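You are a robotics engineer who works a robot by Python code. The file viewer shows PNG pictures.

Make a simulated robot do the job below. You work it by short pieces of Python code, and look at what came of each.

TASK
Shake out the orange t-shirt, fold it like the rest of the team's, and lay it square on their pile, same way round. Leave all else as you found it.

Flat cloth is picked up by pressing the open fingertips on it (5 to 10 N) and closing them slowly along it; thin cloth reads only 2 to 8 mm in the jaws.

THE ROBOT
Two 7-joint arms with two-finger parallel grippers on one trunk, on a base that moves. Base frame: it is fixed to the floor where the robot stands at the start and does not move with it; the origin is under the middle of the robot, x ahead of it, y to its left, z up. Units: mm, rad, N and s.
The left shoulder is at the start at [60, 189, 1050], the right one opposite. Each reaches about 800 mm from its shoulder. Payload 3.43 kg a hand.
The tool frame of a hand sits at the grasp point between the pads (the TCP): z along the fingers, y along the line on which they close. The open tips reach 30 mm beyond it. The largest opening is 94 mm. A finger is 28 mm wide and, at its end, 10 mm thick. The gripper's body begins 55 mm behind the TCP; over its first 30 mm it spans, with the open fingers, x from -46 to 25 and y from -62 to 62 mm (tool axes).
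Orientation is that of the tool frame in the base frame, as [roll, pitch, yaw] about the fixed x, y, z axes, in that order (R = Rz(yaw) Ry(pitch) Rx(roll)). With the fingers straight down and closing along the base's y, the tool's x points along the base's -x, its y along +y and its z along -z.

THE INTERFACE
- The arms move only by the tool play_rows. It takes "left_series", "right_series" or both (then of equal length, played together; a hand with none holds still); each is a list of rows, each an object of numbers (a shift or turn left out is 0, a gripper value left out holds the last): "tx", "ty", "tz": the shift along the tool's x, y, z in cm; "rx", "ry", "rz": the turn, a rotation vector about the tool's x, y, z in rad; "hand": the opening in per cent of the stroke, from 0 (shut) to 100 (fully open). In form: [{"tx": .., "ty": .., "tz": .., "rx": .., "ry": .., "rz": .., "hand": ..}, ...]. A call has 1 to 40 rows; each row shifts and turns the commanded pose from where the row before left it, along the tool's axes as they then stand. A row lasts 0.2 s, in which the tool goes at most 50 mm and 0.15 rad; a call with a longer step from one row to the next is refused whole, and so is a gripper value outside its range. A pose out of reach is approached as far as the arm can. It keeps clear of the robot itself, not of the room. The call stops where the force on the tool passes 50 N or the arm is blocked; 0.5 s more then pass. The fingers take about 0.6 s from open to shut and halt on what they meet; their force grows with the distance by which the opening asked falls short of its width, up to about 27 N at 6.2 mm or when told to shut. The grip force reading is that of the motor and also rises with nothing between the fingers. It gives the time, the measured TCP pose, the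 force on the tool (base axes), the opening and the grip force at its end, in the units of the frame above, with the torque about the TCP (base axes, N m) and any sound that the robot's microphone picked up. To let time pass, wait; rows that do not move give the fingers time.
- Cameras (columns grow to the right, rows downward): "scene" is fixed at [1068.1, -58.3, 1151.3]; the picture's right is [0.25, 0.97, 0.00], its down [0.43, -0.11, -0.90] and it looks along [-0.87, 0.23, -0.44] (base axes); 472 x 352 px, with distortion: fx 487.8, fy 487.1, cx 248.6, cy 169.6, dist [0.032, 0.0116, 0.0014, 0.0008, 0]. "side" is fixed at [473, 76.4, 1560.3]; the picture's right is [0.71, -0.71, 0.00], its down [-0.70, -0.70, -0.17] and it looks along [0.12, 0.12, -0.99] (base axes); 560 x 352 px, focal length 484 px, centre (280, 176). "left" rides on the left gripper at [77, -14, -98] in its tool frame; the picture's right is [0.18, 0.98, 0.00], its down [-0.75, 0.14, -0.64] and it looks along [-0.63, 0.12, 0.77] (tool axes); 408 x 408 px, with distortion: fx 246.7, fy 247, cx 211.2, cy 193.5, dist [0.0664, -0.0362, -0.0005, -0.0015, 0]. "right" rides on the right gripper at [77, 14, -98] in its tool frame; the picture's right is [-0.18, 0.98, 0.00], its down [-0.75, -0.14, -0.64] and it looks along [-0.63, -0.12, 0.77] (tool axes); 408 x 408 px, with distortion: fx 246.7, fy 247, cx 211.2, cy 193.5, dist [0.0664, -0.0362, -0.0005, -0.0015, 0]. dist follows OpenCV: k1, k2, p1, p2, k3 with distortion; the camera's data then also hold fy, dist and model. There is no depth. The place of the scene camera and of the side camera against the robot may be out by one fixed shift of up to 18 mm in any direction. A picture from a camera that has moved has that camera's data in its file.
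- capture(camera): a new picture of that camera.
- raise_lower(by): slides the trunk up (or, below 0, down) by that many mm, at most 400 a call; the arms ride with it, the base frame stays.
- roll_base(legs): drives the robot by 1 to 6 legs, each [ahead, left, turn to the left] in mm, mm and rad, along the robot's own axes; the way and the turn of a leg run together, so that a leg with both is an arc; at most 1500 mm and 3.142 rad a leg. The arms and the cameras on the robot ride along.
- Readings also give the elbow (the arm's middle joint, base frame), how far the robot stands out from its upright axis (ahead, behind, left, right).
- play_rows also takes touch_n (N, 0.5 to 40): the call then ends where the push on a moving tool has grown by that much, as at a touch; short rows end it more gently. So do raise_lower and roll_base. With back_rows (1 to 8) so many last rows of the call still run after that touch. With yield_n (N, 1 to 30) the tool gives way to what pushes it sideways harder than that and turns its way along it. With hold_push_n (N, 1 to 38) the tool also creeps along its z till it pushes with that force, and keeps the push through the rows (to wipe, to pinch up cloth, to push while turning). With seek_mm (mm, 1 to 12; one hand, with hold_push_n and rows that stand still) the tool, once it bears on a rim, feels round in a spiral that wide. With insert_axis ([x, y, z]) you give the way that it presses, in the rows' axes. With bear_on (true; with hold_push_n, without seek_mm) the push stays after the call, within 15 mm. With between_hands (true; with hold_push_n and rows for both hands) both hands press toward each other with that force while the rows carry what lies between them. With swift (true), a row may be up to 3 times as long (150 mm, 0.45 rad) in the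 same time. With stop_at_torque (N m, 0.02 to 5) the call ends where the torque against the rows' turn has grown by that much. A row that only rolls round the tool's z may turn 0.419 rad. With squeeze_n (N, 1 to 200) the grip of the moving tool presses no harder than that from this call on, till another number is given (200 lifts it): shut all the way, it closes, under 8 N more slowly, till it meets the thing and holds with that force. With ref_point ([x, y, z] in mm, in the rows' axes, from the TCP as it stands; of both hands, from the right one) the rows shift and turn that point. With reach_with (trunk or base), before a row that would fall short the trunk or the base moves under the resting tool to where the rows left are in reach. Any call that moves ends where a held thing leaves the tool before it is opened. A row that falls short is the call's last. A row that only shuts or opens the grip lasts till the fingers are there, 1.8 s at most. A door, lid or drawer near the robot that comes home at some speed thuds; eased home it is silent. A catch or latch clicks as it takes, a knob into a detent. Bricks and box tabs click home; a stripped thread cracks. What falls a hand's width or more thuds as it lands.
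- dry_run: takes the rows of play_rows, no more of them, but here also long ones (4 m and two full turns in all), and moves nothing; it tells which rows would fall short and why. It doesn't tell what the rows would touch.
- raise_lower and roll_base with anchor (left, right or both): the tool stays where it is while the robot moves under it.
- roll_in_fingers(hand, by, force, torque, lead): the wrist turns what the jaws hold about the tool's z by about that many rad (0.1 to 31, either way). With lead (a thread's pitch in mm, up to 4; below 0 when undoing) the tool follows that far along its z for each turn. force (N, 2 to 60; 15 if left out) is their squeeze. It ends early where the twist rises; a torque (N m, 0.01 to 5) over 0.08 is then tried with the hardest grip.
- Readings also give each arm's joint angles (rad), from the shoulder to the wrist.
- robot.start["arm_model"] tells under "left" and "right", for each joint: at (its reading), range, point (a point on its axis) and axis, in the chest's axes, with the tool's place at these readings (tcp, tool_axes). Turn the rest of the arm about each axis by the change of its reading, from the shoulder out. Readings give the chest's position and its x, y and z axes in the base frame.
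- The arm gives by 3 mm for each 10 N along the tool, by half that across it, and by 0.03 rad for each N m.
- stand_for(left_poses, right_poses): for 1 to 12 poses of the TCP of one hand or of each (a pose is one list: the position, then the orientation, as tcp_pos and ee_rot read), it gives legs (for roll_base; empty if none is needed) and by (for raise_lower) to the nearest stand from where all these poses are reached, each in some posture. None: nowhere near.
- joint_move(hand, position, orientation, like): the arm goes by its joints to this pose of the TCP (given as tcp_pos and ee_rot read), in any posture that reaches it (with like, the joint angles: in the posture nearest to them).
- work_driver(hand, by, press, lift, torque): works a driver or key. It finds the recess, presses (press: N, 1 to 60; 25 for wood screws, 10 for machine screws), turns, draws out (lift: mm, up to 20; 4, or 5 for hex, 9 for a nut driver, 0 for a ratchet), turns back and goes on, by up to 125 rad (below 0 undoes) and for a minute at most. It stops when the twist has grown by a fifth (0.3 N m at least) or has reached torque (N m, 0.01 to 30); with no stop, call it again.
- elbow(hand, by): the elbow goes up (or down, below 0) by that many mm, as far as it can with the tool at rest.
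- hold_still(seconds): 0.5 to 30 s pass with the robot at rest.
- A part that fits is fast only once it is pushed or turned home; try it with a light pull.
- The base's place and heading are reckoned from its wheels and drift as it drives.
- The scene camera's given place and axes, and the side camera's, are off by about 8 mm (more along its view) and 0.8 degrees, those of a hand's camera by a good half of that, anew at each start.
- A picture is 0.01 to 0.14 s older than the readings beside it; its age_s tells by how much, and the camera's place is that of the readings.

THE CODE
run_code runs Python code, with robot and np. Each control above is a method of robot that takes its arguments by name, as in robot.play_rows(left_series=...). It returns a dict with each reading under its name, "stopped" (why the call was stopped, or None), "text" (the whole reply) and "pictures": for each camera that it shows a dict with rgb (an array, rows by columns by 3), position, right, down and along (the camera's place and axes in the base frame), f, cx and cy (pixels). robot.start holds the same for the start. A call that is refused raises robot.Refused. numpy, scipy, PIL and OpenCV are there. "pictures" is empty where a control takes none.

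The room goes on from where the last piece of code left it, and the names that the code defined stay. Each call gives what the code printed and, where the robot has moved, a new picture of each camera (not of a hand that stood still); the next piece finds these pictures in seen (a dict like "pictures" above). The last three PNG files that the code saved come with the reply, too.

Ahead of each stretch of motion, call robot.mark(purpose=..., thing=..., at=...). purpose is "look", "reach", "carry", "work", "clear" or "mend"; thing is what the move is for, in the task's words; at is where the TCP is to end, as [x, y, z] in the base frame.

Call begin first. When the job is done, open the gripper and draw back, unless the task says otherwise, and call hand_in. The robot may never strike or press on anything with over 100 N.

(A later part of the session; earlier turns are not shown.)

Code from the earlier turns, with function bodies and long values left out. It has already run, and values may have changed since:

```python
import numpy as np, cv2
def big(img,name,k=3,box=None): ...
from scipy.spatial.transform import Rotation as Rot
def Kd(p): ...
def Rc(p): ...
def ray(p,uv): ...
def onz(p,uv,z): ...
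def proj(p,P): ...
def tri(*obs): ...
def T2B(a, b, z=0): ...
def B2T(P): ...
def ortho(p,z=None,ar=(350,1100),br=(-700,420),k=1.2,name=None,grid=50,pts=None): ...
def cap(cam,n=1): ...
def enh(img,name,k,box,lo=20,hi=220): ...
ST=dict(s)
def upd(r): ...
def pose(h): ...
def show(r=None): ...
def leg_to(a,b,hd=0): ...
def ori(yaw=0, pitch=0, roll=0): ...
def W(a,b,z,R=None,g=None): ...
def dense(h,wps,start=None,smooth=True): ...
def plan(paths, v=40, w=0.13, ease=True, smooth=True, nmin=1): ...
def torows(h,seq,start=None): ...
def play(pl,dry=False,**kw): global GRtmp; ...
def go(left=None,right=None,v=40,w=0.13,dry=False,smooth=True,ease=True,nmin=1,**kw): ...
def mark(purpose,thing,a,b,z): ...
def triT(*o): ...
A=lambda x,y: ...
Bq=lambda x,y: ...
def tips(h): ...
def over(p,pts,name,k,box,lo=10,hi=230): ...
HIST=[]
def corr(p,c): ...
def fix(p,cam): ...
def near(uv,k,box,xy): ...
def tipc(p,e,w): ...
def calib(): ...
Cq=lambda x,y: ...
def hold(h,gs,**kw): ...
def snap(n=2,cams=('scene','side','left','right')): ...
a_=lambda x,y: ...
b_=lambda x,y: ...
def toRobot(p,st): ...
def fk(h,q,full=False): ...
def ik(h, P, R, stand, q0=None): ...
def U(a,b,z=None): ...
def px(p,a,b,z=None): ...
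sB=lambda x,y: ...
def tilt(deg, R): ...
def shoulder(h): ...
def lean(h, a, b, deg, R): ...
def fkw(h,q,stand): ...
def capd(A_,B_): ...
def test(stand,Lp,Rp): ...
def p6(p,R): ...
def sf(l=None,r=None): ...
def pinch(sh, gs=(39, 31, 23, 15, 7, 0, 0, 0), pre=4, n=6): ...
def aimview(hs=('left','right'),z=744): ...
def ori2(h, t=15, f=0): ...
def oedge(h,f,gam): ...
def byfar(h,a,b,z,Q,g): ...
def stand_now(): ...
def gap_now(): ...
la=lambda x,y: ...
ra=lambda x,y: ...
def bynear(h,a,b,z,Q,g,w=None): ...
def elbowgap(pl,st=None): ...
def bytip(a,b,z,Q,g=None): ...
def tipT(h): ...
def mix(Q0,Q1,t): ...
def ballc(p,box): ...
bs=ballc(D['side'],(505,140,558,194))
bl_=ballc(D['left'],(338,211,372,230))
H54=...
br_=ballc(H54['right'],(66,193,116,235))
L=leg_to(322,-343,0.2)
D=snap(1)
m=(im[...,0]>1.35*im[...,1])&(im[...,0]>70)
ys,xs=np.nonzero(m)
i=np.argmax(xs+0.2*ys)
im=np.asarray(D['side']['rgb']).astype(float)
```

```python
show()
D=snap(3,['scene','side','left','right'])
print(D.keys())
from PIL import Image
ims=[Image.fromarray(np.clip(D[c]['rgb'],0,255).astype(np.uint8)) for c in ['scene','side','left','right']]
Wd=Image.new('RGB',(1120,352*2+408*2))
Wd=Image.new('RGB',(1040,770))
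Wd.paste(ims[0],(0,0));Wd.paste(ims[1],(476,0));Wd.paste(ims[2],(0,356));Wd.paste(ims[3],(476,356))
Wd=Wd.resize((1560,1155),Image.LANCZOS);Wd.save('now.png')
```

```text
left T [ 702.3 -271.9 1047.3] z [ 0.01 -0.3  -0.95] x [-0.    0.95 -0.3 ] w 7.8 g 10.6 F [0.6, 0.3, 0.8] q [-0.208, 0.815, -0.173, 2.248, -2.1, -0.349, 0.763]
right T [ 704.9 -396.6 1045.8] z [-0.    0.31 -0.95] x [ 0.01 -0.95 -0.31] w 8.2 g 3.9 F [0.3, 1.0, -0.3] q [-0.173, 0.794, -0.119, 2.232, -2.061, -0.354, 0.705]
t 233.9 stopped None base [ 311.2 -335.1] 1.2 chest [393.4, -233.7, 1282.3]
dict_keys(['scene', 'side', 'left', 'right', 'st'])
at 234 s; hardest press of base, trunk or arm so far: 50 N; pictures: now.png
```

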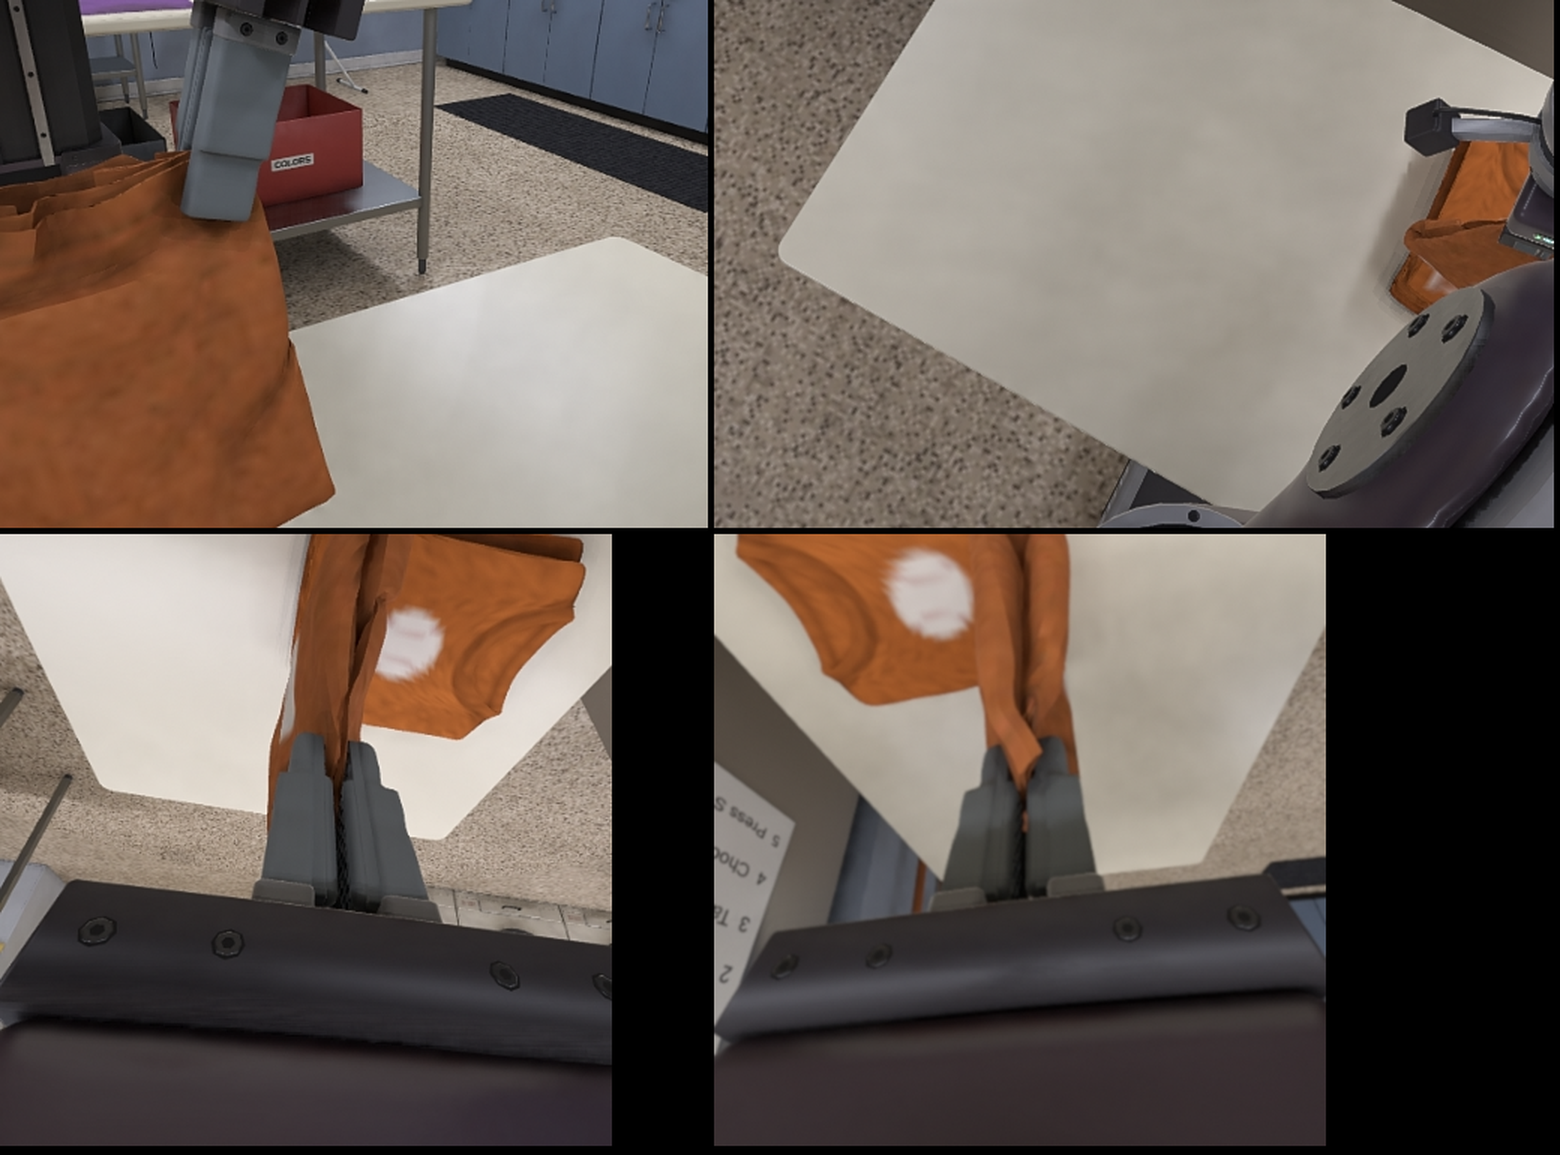

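```python
show(); print(tipT('left'),tipT('right'))
EA=T2B(1,0,0)-T2B(0,0,0); EB=T2B(0,1,0)-T2B(0,0,0)
def pair(a,b,z,roll,yaw,f,sep=107,g=0,t=18):
    Rr=Rot.from_rotvec(np.radians(yaw)*np.array([0,0,1.]))*Rot.from_rotvec(np.radians(roll)*EA)
    out={}
    for h,s in(('left',1),('right',-1)):
        Q=Rr*ori2(h,t,f); tip=T2B(a,b,z)+Rr.apply(EB*s*sep/2)
        out[h]=(tip-Q.apply([0,0,30]),Q,g)
    return out
def pp(lst):
    ws=[pair(*x) for x in lst]
    return {h:[w[h] for w in ws] for h in('left','right')}
S1=[(692,-352,995,-2.5,5,0),(694,-355,973,-3,6,0),(727,-355,962,-3,6,-1),(764,-355,944,-2.5,5.5,-3),(803,-354,915,-2,5,-5)]
S2=[(836,-354,875,-1,4.5,-8),(860,-353,830,0,4.5,-10)]
pl=plan(pp(S1+S2),v=16,w=0.08)
print(elbowgap(pl)); r=play(pl,dry=True)
for f in(-5,-10,-15,-20,-25):
    pl=plan(pp(S1+[(836,-354,875,-1,4.5,f*.8),(860,-353,830,0,4.5,f),(900,-353,835,0,4.5,f)]),v=30,w=0.1)
    print(f,min(elbowgap(pl))); r=play(pl,dry=True)
```

```text
left T [ 702.3 -271.9 1047.3] z [ 0.01 -0.3  -0.95] x [-0.    0.95 -0.3 ] w 7.8 g 10.6 F [0.6, 0.3, 0.8] q [-0.208, 0.815, -0.173, 2.248, -2.1, -0.349, 0.763]
right T [ 704.9 -396.6 1045.8] z [-0.    0.31 -0.95] x [ 0.01 -0.95 -0.31] w 8.2 g 3.9 F [0.3, 1.0, -0.3] q [-0.173, 0.794, -0.119, 2.232, -2.061, -0.354, 0.705]
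t 233.9 stopped None base [ 311.2 -335.1] 1.2 chest [393.4, -233.7, 1282.3]
[ 702.49267702 -280.94827308 1018.71204804] [ 704.82654916 -387.23838246 1017.28545355]
[257, 256, 254, 254, 257, 263, 268, 273, 277, 281, 284, 287, 290, 293, 295, 297, 299, 300, 302, 302]
20 rows: every row is in reach
-5 254
13 rows: right hand would fall short: row 13 (row 13: the arm is stretched; short by 7.0 mm and 0.0 rad; the last pose is in reach with the trunk moved by -50.0 mm; with reach_with the robot looks for a place from which the rows are in reach)
-10 254
13 rows: left hand would fall short: row 12, 13 (row 12: the arm is stretched; short by 5.0 mm and 0.0 rad; the last pose is in reach with the trunk moved by -50.0 mm; with reach_with the robot looks for a place from which the rows are in reach)
right hand would fall short: row 12, 13 (row 12: the arm is stretched; short by 16.0 mm and 0.0 rad; the last pose is in reach with the trunk moved by -100.0 mm; with reach_with the robot looks for a place from which the rows are in reach)
-15 254
13 rows: left hand would fall short: row 12, 13 (row 12: the arm is stretched; short by 27.0 mm and 0.0 rad; the last pose is in reach with the trunk moved by -150.0 mm; with reach_with the robot looks for a place from which the rows are in reach)
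right hand would fall short: row 11, 12, 13 (row 11: the arm is stretched; short by 10.0 mm and 0.017 rad; no clear posture reaches the last pose from here; it does with the base 100.0 mm ahead and 0.0 to the left; it does with the tool turned by [0.14, -0.471, -0.157] rad about the base axes; with reach_with the robot looks for a place from which the rows are in reach)
-20 254
13 rows: left hand would fall short: row 11, 12, 13 (row 11: the arm is stretched; short by 18.0 mm and 0.035 rad; no clear posture reaches the last pose from here; it does with the base 100.0 mm ahead and 0.0 to the left and the trunk moved by -150.0; it does with the tool turned by [0.227, -0.454, 0.157] rad about the base axes; with reach_with the robot looks for a place from which the rows are in reach)
right hand would fall short: row 11, 12, 13 (row 11: joint 5 at its end (1 is at the shoulder); short by 26.0 mm and 0.035 rad; no clear posture reaches the last pose from here; it does with the base 100.0 mm ahead and 0.0 to the left and the trunk moved by -150.0; with reach_with the robot looks for a place from which the rows are in reach)
-25 254
14 rows: left hand would fall short: row 11, 12, 13, 14 (row 11: the arm is stretched; short by 8.0 mm and 0.017 rad; no clear posture reaches the last pose from here; it does with the base 100.0 mm ahead and 0.0 to the left and the trunk moved by -150.0; with reach_with the robot looks for a place from which the rows are in reach)
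right hand would fall short: row 11, 12, 13, 14 (row 11: joint 5 at its end (1 is at the shoulder); short by 18.0 mm and 0.035 rad; no clear posture reaches the last pose from here; it does with the base 100.0 mm ahead and 0.0 to the left and the trunk moved by -150.0; with reach_with the robot looks for a place from which the rows are in reach)
at 234 s; hardest press of base, trunk or arm so far: 50 N; pictures: scene, side
```

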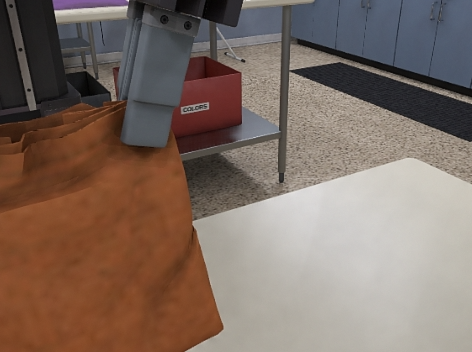

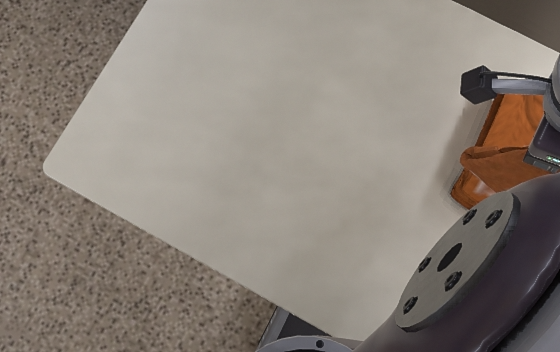

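```python
D=snap(3,['side','left','right'])
ims=[ortho(D[c],z=797,ar=(640,960),br=(-500,-200),k=1.7,grid=20,pts=[(904,-354),(780,-352),(686,-265),(686,-443)]) for c in('left','right','side')]
Wd=Image.new('RGB',(sum(i.width for i in ims),ims[0].height)); x=0
for i in ims: Wd.paste(i,(x,0)); x+=i.width
Wd.save('pile.png')
for c in('left','right'): print(c,B2T(np.array(D[c]['position'])))
```

```text
left [ 686.95965451 -168.20060369 1117.5       ]
right [ 690.18938714 -498.65746748 1114.2       ]
at 234 s; hardest press of base, trunk or arm so far: 50 N; pictures: pile.png
```

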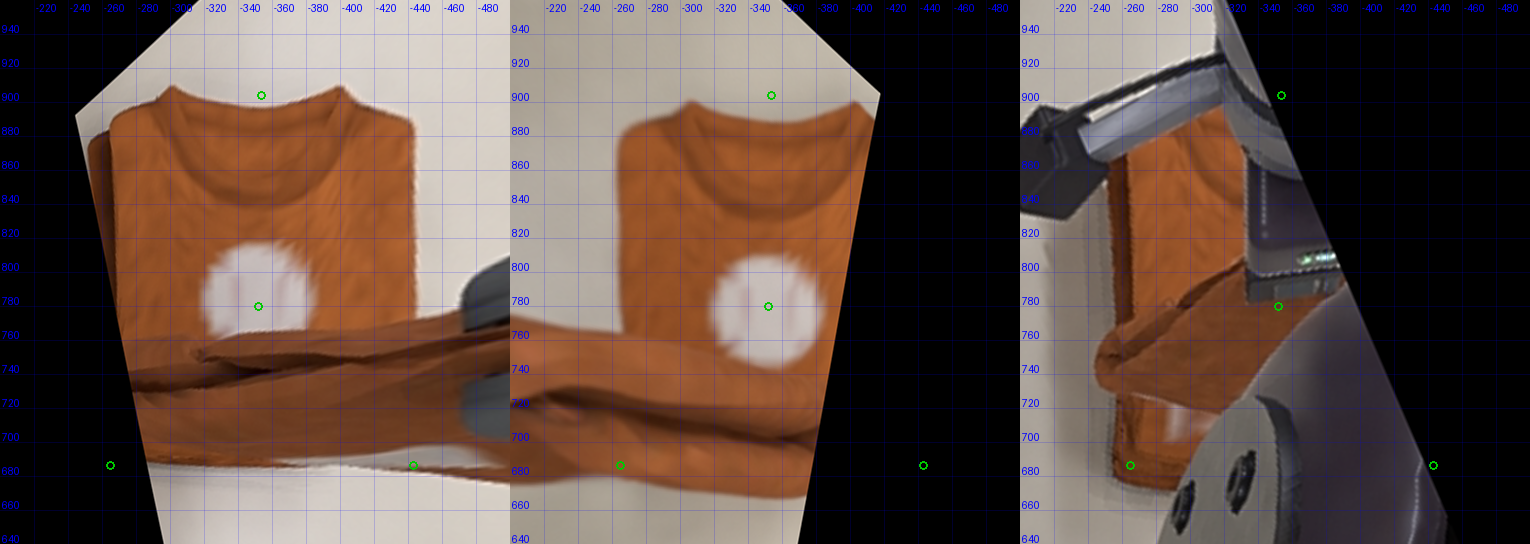

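```python
S1=[(690,-352,996,-2.5,5,0),(692,-355,973,-3,6,0),(724,-355,962,-3,6,-1),(762,-355,944,-2.5,5.5,-3),(800,-354,916,-2,5,-5)]
pl=plan(pp(S1),v=11,w=0.06)
print(len(pl['left']),min(elbowgap(pl)))
mark('carry','orange t-shirt',860,-354,858)
r=play(pl); show()
D=snap(3)
ims=[Image.fromarray(np.clip(D[c]['rgb'],0,255).astype(np.uint8)) for c in ['left','right']]
Wd=Image.new('RGB',(1632,816))
for i,im in enumerate(ims): Wd.paste(im.resize((816,816),Image.BICUBIC),(816*i,0))
Wd.save('hands.png')
ims=[ortho(D[c],z=803,ar=(640,960),br=(-500,-200),k=1.7,grid=20,pts=[(904,-354),(686,-265),(686,-443)]) for c in('left','right','side')]
Wd=Image.new('RGB',(sum(i.width for i in ims),ims[0].height)); x=0
for i in ims: Wd.paste(i,(x,0)); x+=i.width
Wd.save('pile.png')
```

```text
19 253
left T [ 797.2 -291.   944. ] z [-0.05 -0.35 -0.94] x [-0.11  0.93 -0.34] w 7.7 g 10.8 F [0.1, 0.1, 0.5] q [-0.183, 1.281, -0.206, 1.669, -2.361, -0.522, 1.131]
right T [ 808.8 -415.6  946.9] z [-0.1   0.27 -0.96] x [ 0.05 -0.96 -0.27] w 8.2 g 3.4 F [0.5, -0.4, 0.4] q [-0.098, 1.278, -0.199, 1.613, -2.62, -0.586, 1.161]
t 238.6 stopped None base [ 311.2 -335.1] 1.2 chest [393.9, -234.8, 1282.9]
at 239 s; hardest press of base, trunk or arm so far: 50 N; pictures: scene, right, left, side, hands.png, pile.png
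```

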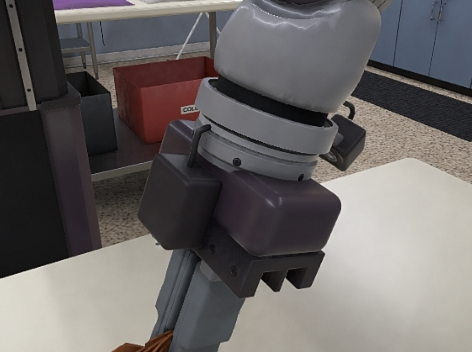

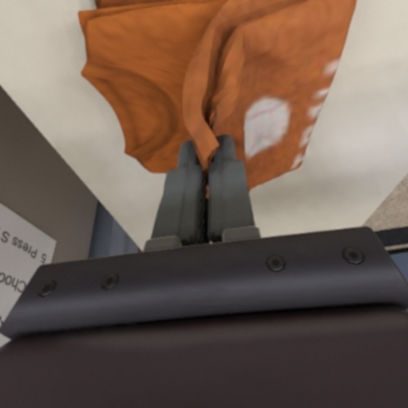

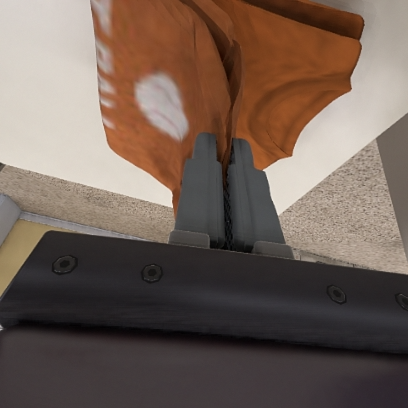

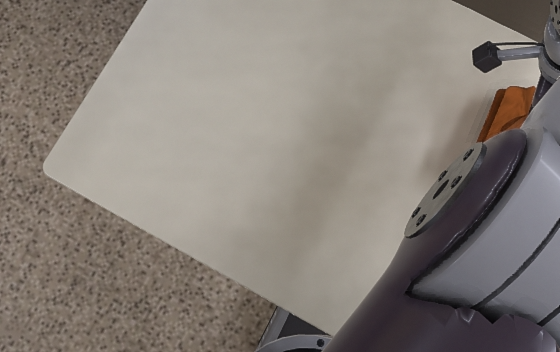

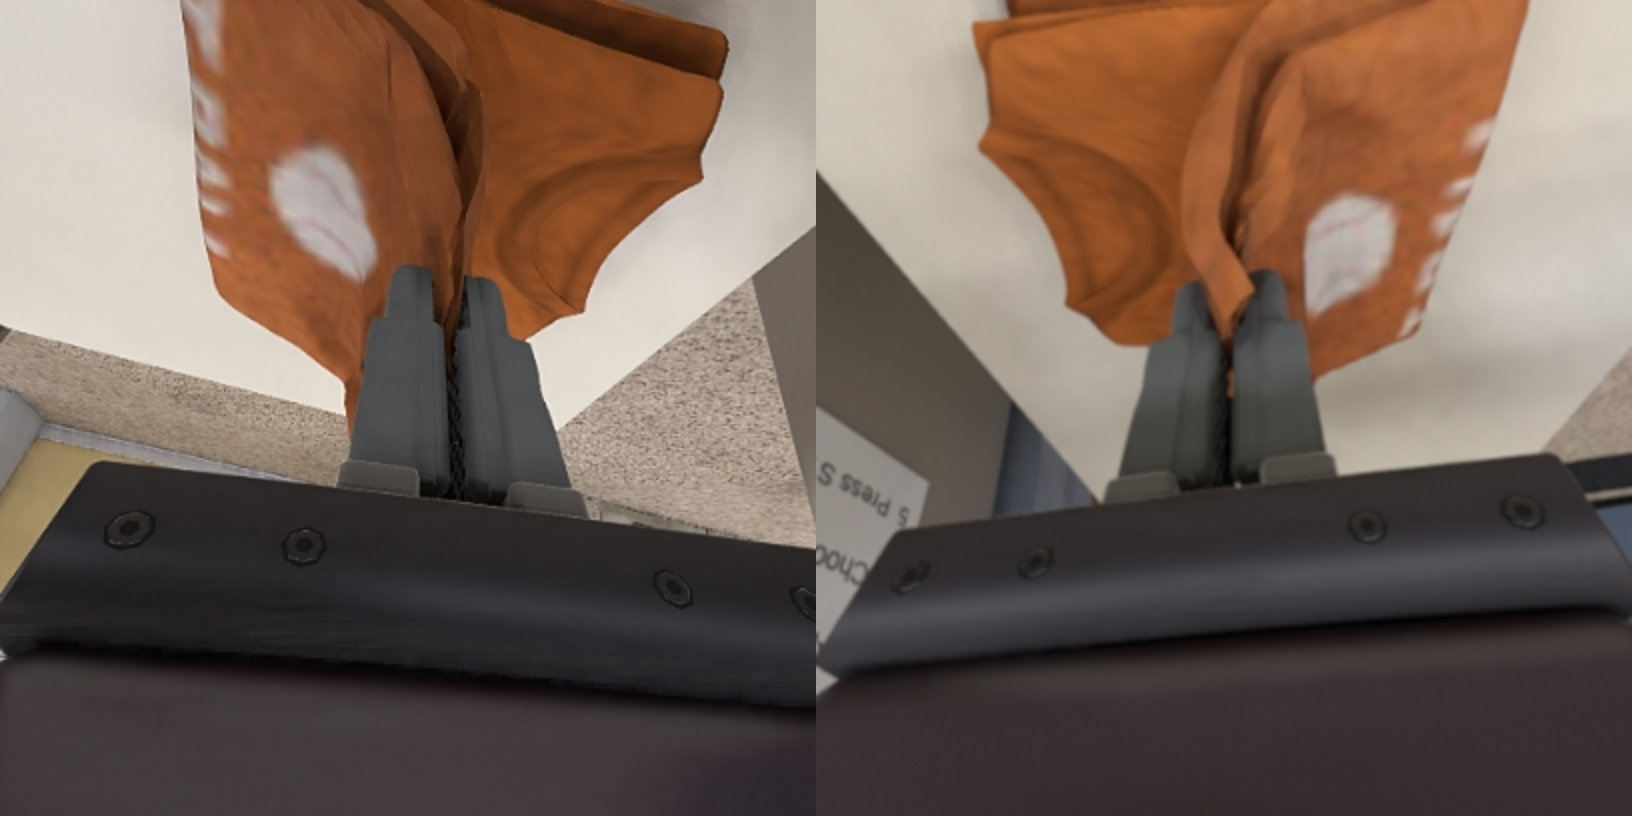

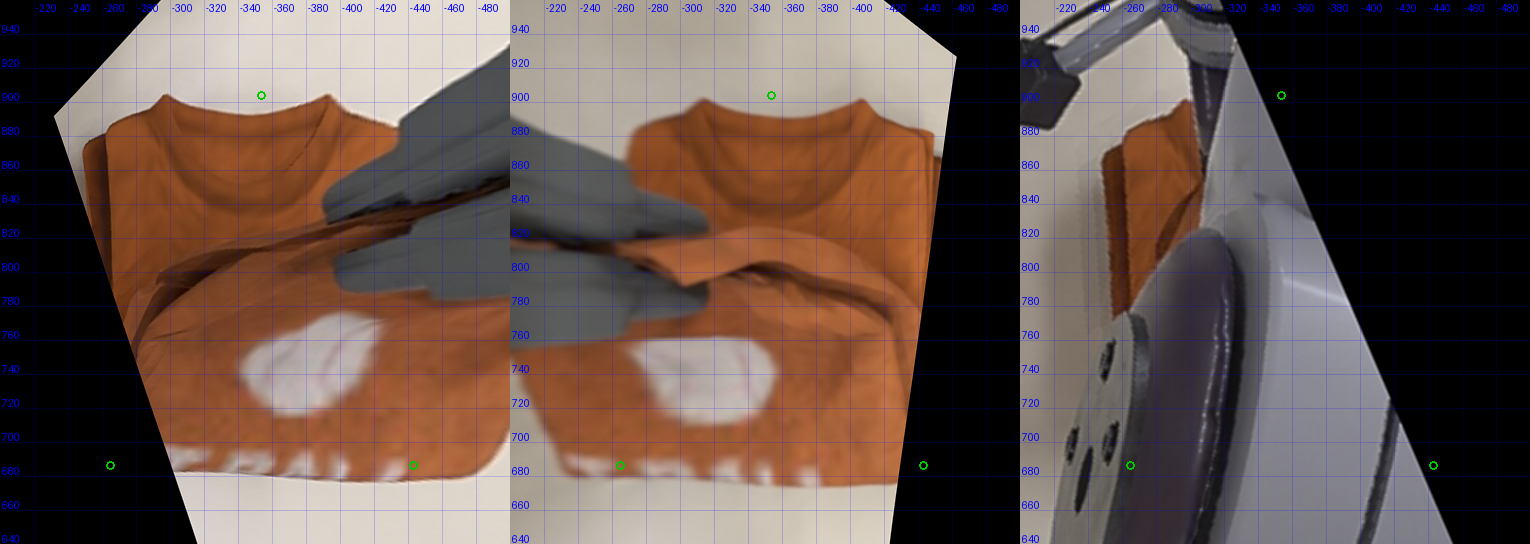

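```python
S2=[(836,-354,876,-1,4.5,-7),(860,-354,832,0,4.5,-8)]
pl=plan(pp(S2),v=13,w=0.06)
print(len(pl['left']),min(elbowgap(pl)))
r=play(pl,dry=True)
if 'every row' in r['text']:
    r=play(pl); show()
def look(z=820,ar=(640,960),br=(-500,-200)):
    global D
    D=snap(3)
    ims=[Image.fromarray(np.clip(D[c]['rgb'],0,255).astype(np.uint8)) for c in ['left','right']]
    Wd=Image.new('RGB',(1632,816))
    for i,im in enumerate(ims): Wd.paste(im.resize((816,816),Image.BICUBIC),(816*i,0))
    Wd.save('hands.png')
    ims=[ortho(D[c],z=z,ar=ar,br=br,k=1.7,grid=20,pts=[(904,-354),(686,-265),(686,-443)]) for c in('left','right','side')]
    Wd=Image.new('RGB',(sum(i.width for i in ims),ims[0].height)); x=0
    for i in ims: Wd.paste(i,(x,0)); x+=i.width
    Wd.save('pile.png')
    for c in('left','right'): print(c,B2T(np.array(D[c]['position'])).round(0),tipT(c).round(1))
look()
```

```text
10 289
10 rows: every row is in reach
left T [ 859.8 -289.7  858.4] z [-0.11 -0.32 -0.94] x [-0.12  0.94 -0.31] w 7.8 g 10.7 F [-0.2, -0.5, -0.2] q [-0.171, 1.747, -0.271, 0.955, -2.67, -0.831, 1.478]
right T [ 869.7 -416.9  859.5] z [-0.16  0.3  -0.94] x [ 0.04 -0.95 -0.31] w 7.9 g 4.1 F [-0.4, -1.1, -0.4] q [-0.066, 1.775, -0.267, 0.867, -2.742, -0.942, 1.326]
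t 241.3 stopped None base [ 311.2 -335.1] 1.2 chest [394.1, -234.7, 1282.9]
left [ 847. -187.  929.] [ 856.5 -299.4  830.2]
right [ 874. -519.  930.] [ 864.8 -407.8  831.3]
at 242 s; hardest press of base, trunk or arm so far: 50 N; pictures: scene, right, left, side, hands.png, pile.png
```

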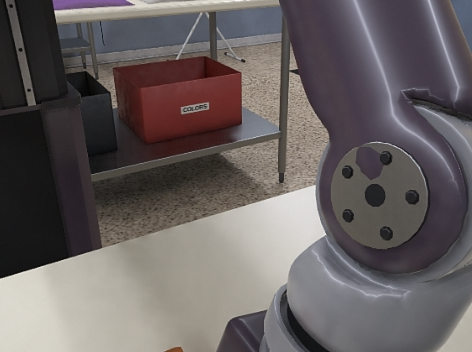

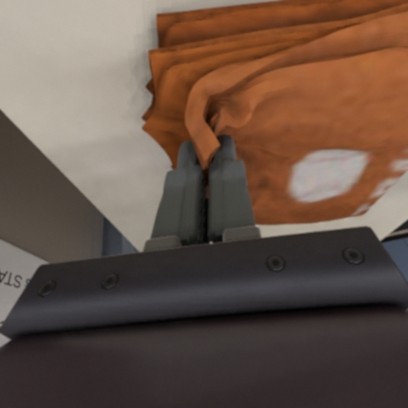

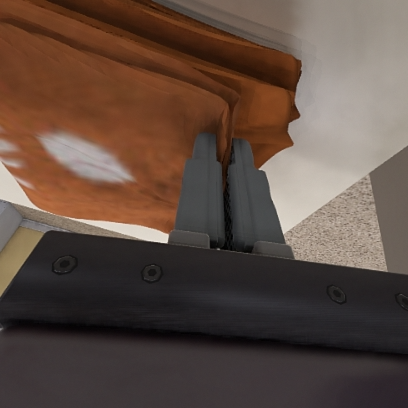

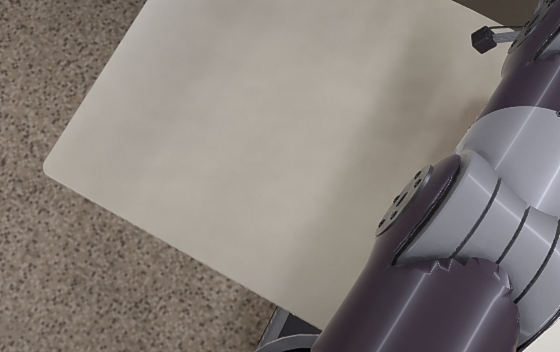

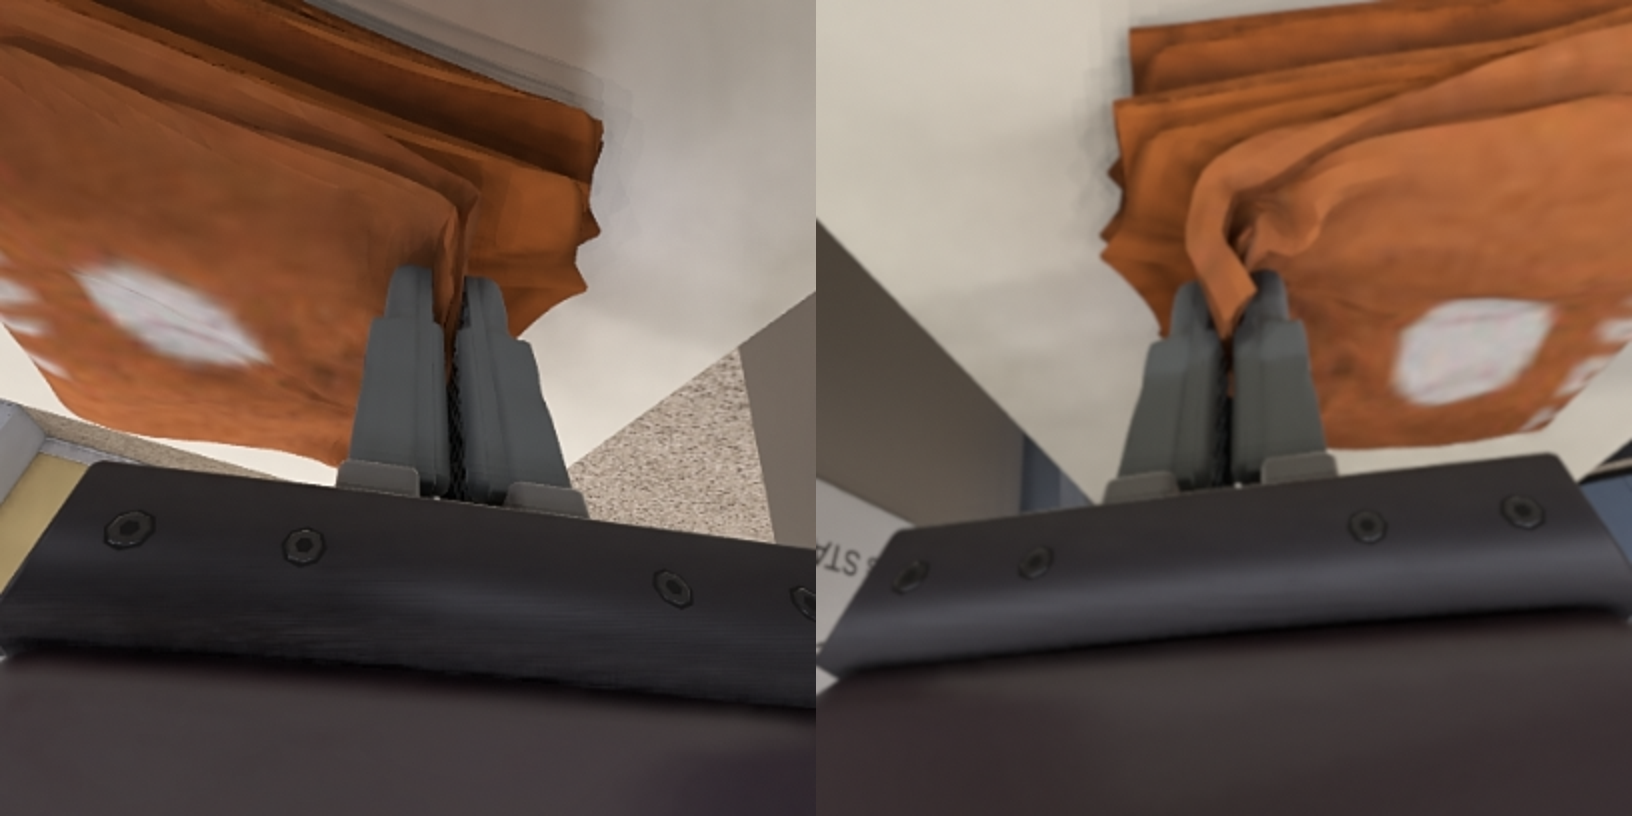

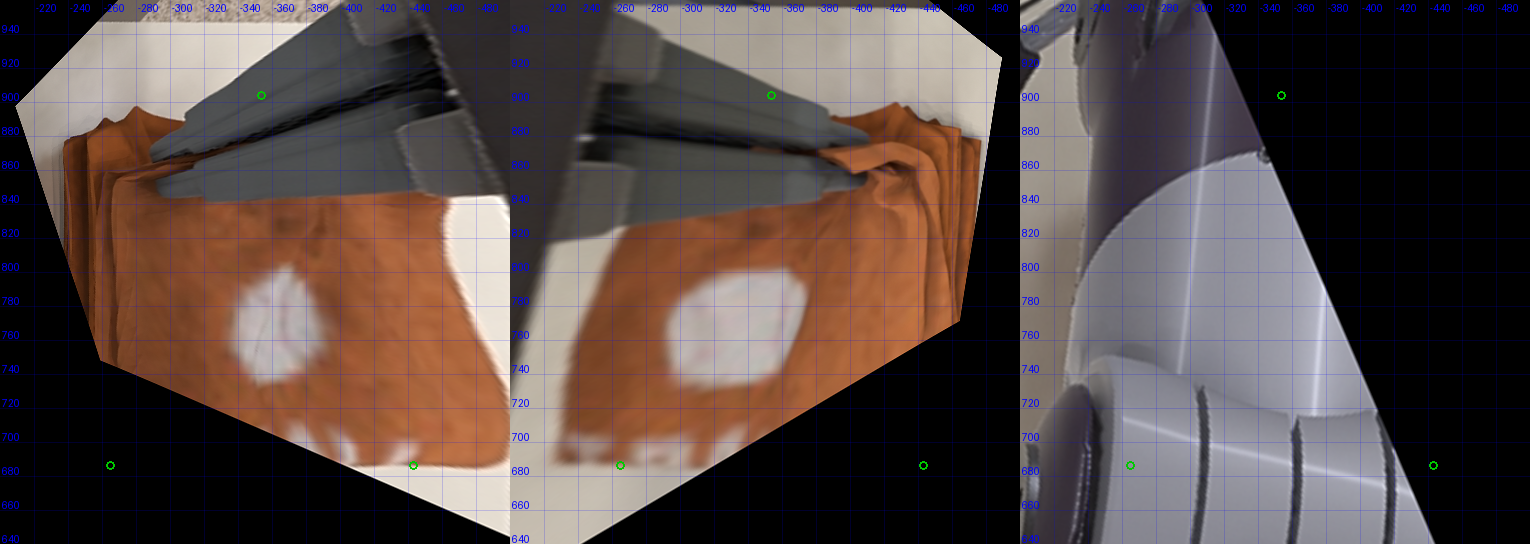

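```python
Ry=Rot.from_euler('z',np.radians(4.5))
def rel(h,da,dz,f,g,t=18):
    Q=Ry*ori2(h,t,f); n=NEAR[h]
    return bynear(h,n[0]+da,n[1]+da*0.04,n[2]+dz,Q,g)
NEAR={}
for h in('left','right'):
    p,R=pose(h); sg=-1 if h=='left' else 1
    NEAR[h]=B2T(p+R.apply([0,sg*ST[h+'_width']/2,30]))
print(NEAR)
paths={h:[rel(h,1,0,-6,22),rel(h,4,0,-2,45),rel(h,8,0,2,62)] for h in('left','right')}
pl=plan(paths,v=7,w=0.05,nmin=7)
print(min(elbowgap(pl)),[round(x[2]) for x in pl['left']])
r=play(pl,dry=True)
for h in pl:
    sg=-1 if h=='left' else 1
    print([B2T(p+R.apply([0,sg*max(g*.94,8)/2,30])).round(0).tolist() for p,R,g in pl[h]])
```

```text
{'left': array([ 852.60946439, -299.64773631,  830.72934012]), 'right': array([ 860.93354786, -408.13552411,  831.89064544])}
301 [9, 23, 32, 42, 51, 58, 62]
7 rows: every row is in reach
[[855.0, -299.0, 830.0], [854.0, -300.0, 831.0], [855.0, -300.0, 831.0], [856.0, -299.0, 831.0], [858.0, -299.0, 831.0], [860.0, -299.0, 831.0], [861.0, -299.0, 831.0]]
[[864.0, -408.0, 832.0], [862.0, -408.0, 832.0], [863.0, -408.0, 832.0], [865.0, -408.0, 832.0], [866.0, -408.0, 832.0], [868.0, -408.0, 832.0], [869.0, -408.0, 832.0]]
at 242 s; hardest press of base, trunk or arm so far: 50 N; pictures: scene, side
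```

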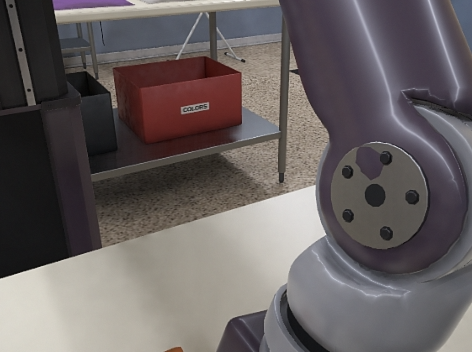

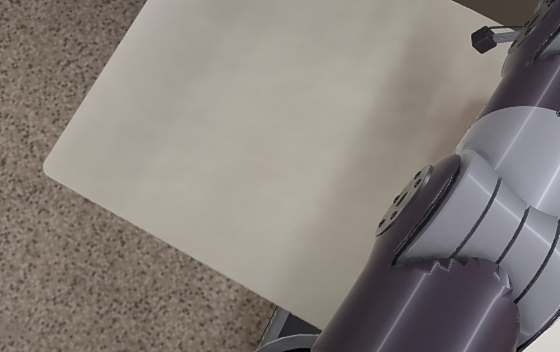

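```python
for h in pl:
    p,R=pose(h)
    pl[h]=[(p,R,16.),(pl[h][0][0]*.5+p*.5,pl[h][0][1],20.)]+pl[h][1:]
mark('clear','orange t-shirt',890,-354,858)
r=play(pl); show(); look()
```

```text
left T [ 888.8 -288.1  859.9] z [ 0.05 -0.3  -0.95] x [-0.06  0.95 -0.31] w 58.1 g 0.1 F [0.4, -0.5, 0.6] q [-0.176, 1.7, -0.255, 1.023, -2.628, -0.632, 1.388]
right T [ 897.3 -413.   861.9] z [ 0.01  0.31 -0.95] x [ 0.08 -0.95 -0.31] w 58.1 g 0.2 F [-0.1, -0.7, -0.1] q [-0.073, 1.719, -0.248, 0.956, -2.667, -0.73, 1.225]
t 248.9 stopped None base [ 311.2 -335.1] 1.2 chest [394.3, -234.7, 1282.9]
left [ 863. -187.  930.] [ 890.4 -297.1  831.3]
right [ 889. -516.  930.] [ 897.6 -403.7  833.4]
at 249 s; hardest press of base, trunk or arm so far: 50 N; pictures: scene, right, left, side, hands.png, pile.png
```

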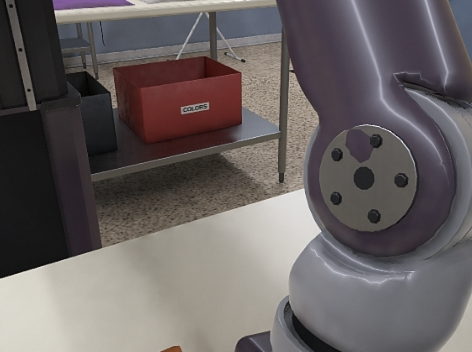

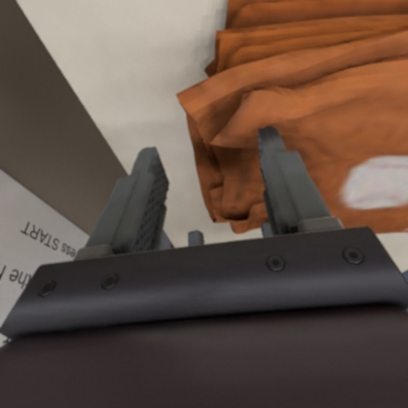

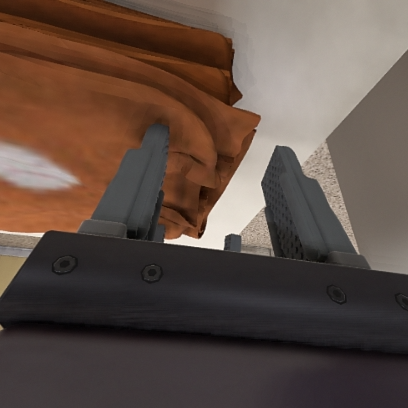

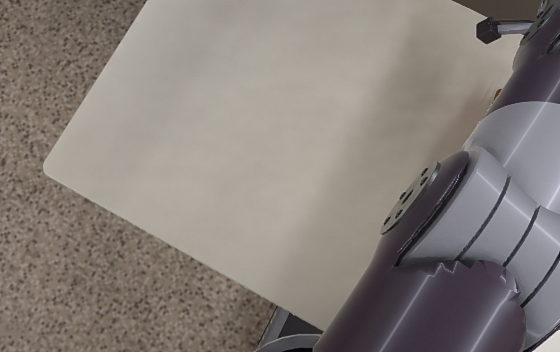

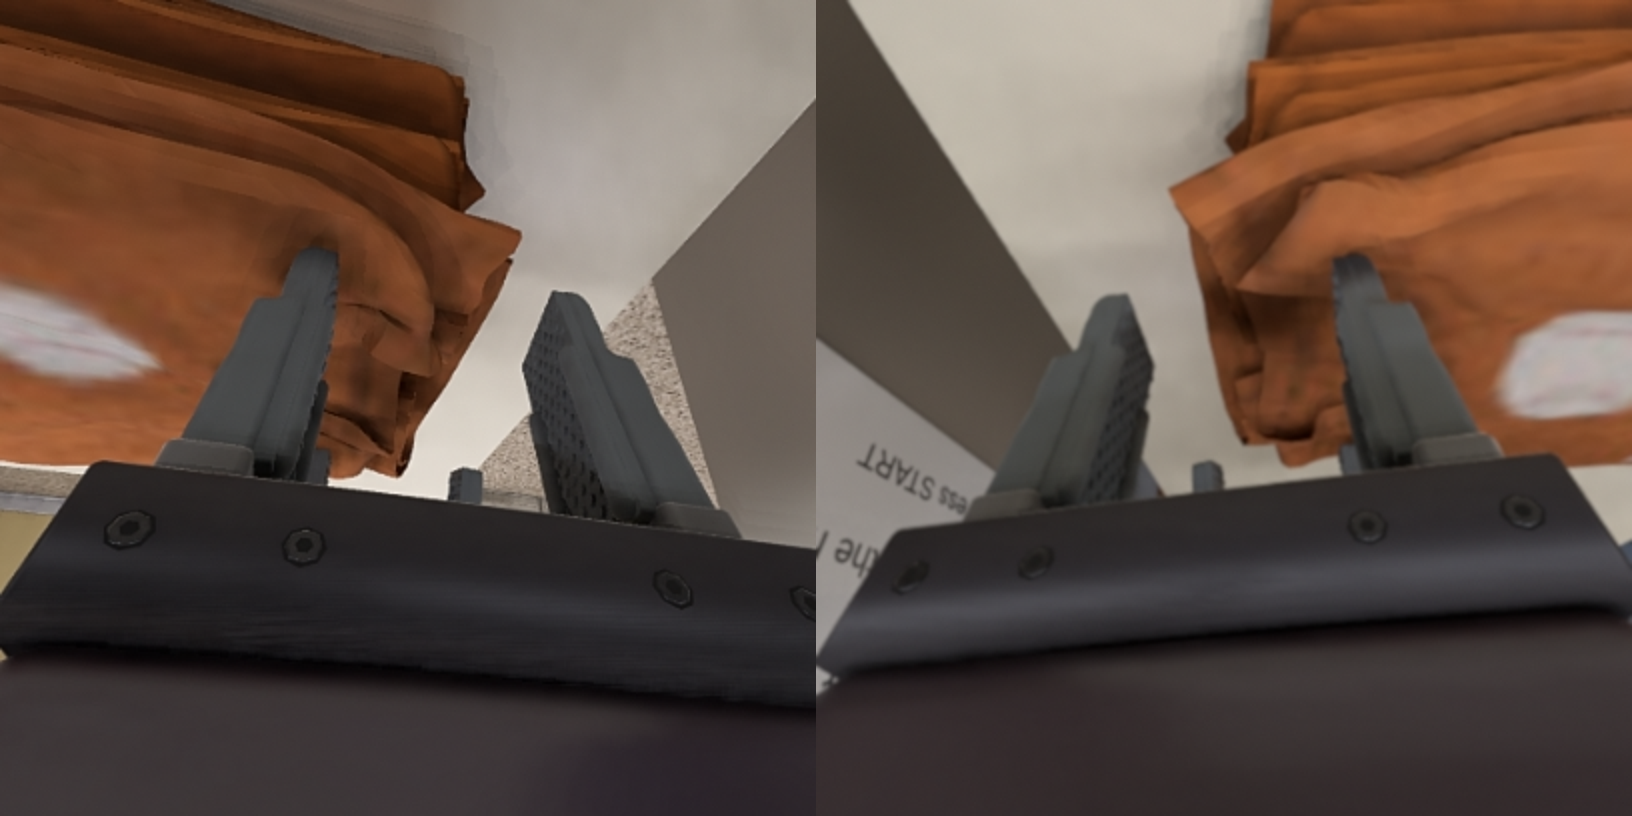

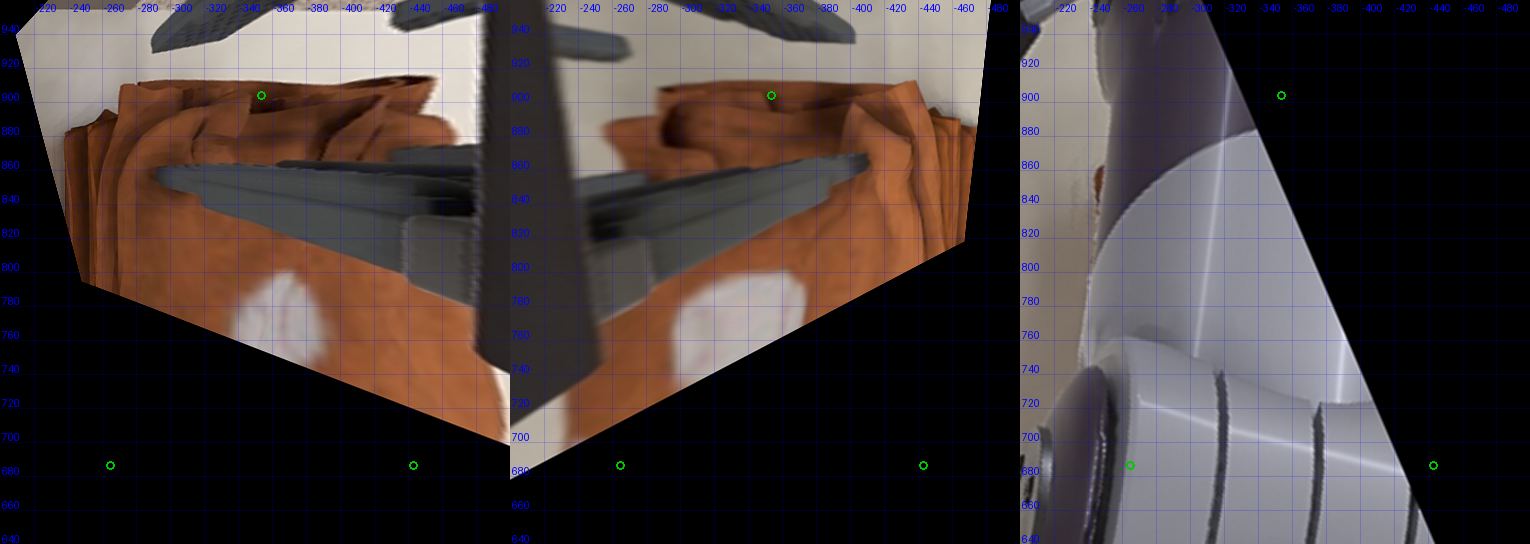

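```python
paths={}
for h,s in(('left',1),('right',-1)):
    t=tipT(h)
    paths[h]=[bytip(t[0]+1,t[1]+s*2,t[2]+35,Ry*ori2(h,18,3),62),
              bytip(850,-354+s*75,950,ori2(h,16,3),66),
              bytip(760,-354+s*105,1020,ori2(h,13,0),70)]
pl=plan(paths,v=28,w=0.1)
print(min(elbowgap(pl)))
r=play(pl,dry=True)
if 'every row' in r['text']:
    mark('clear','orange t-shirt',760,-354,1050)
    r=play(pl); show(); look(z=825)
```

```text
300
11 rows: every row is in reach
left ends 4.2 mm from aim
left T [ 756.2 -240.9 1050.7] z [ 0.01 -0.23 -0.97] x [-0.    0.97 -0.23] w 66.2 g 0.2 F [-0.7, -0.1, 0.1] q [-0.143, 0.845, -0.127, 2.012, -2.569, -0.433, 1.175]
right T [ 758.7 -465.2 1048.6] z [ 0.    0.22 -0.98] x [-0.   -0.98 -0.22] w 65.6 g 0.2 F [0.2, 0.3, -0.5] q [-0.012, 0.822, -0.096, 2.026, -2.59, -0.435, 1.094]
t 251.6 stopped None base [ 311.2 -335.1] 1.2 chest [393.6, -235.1, 1282.9]
left [ 741. -145. 1127.] [ 756.6 -247.8 1021.5]
right [ 745. -562. 1126.] [ 758.8 -458.6 1019.3]
at 252 s; hardest press of base, trunk or arm so far: 50 N; pictures: scene, right, left, side, hands.png, pile.png
```

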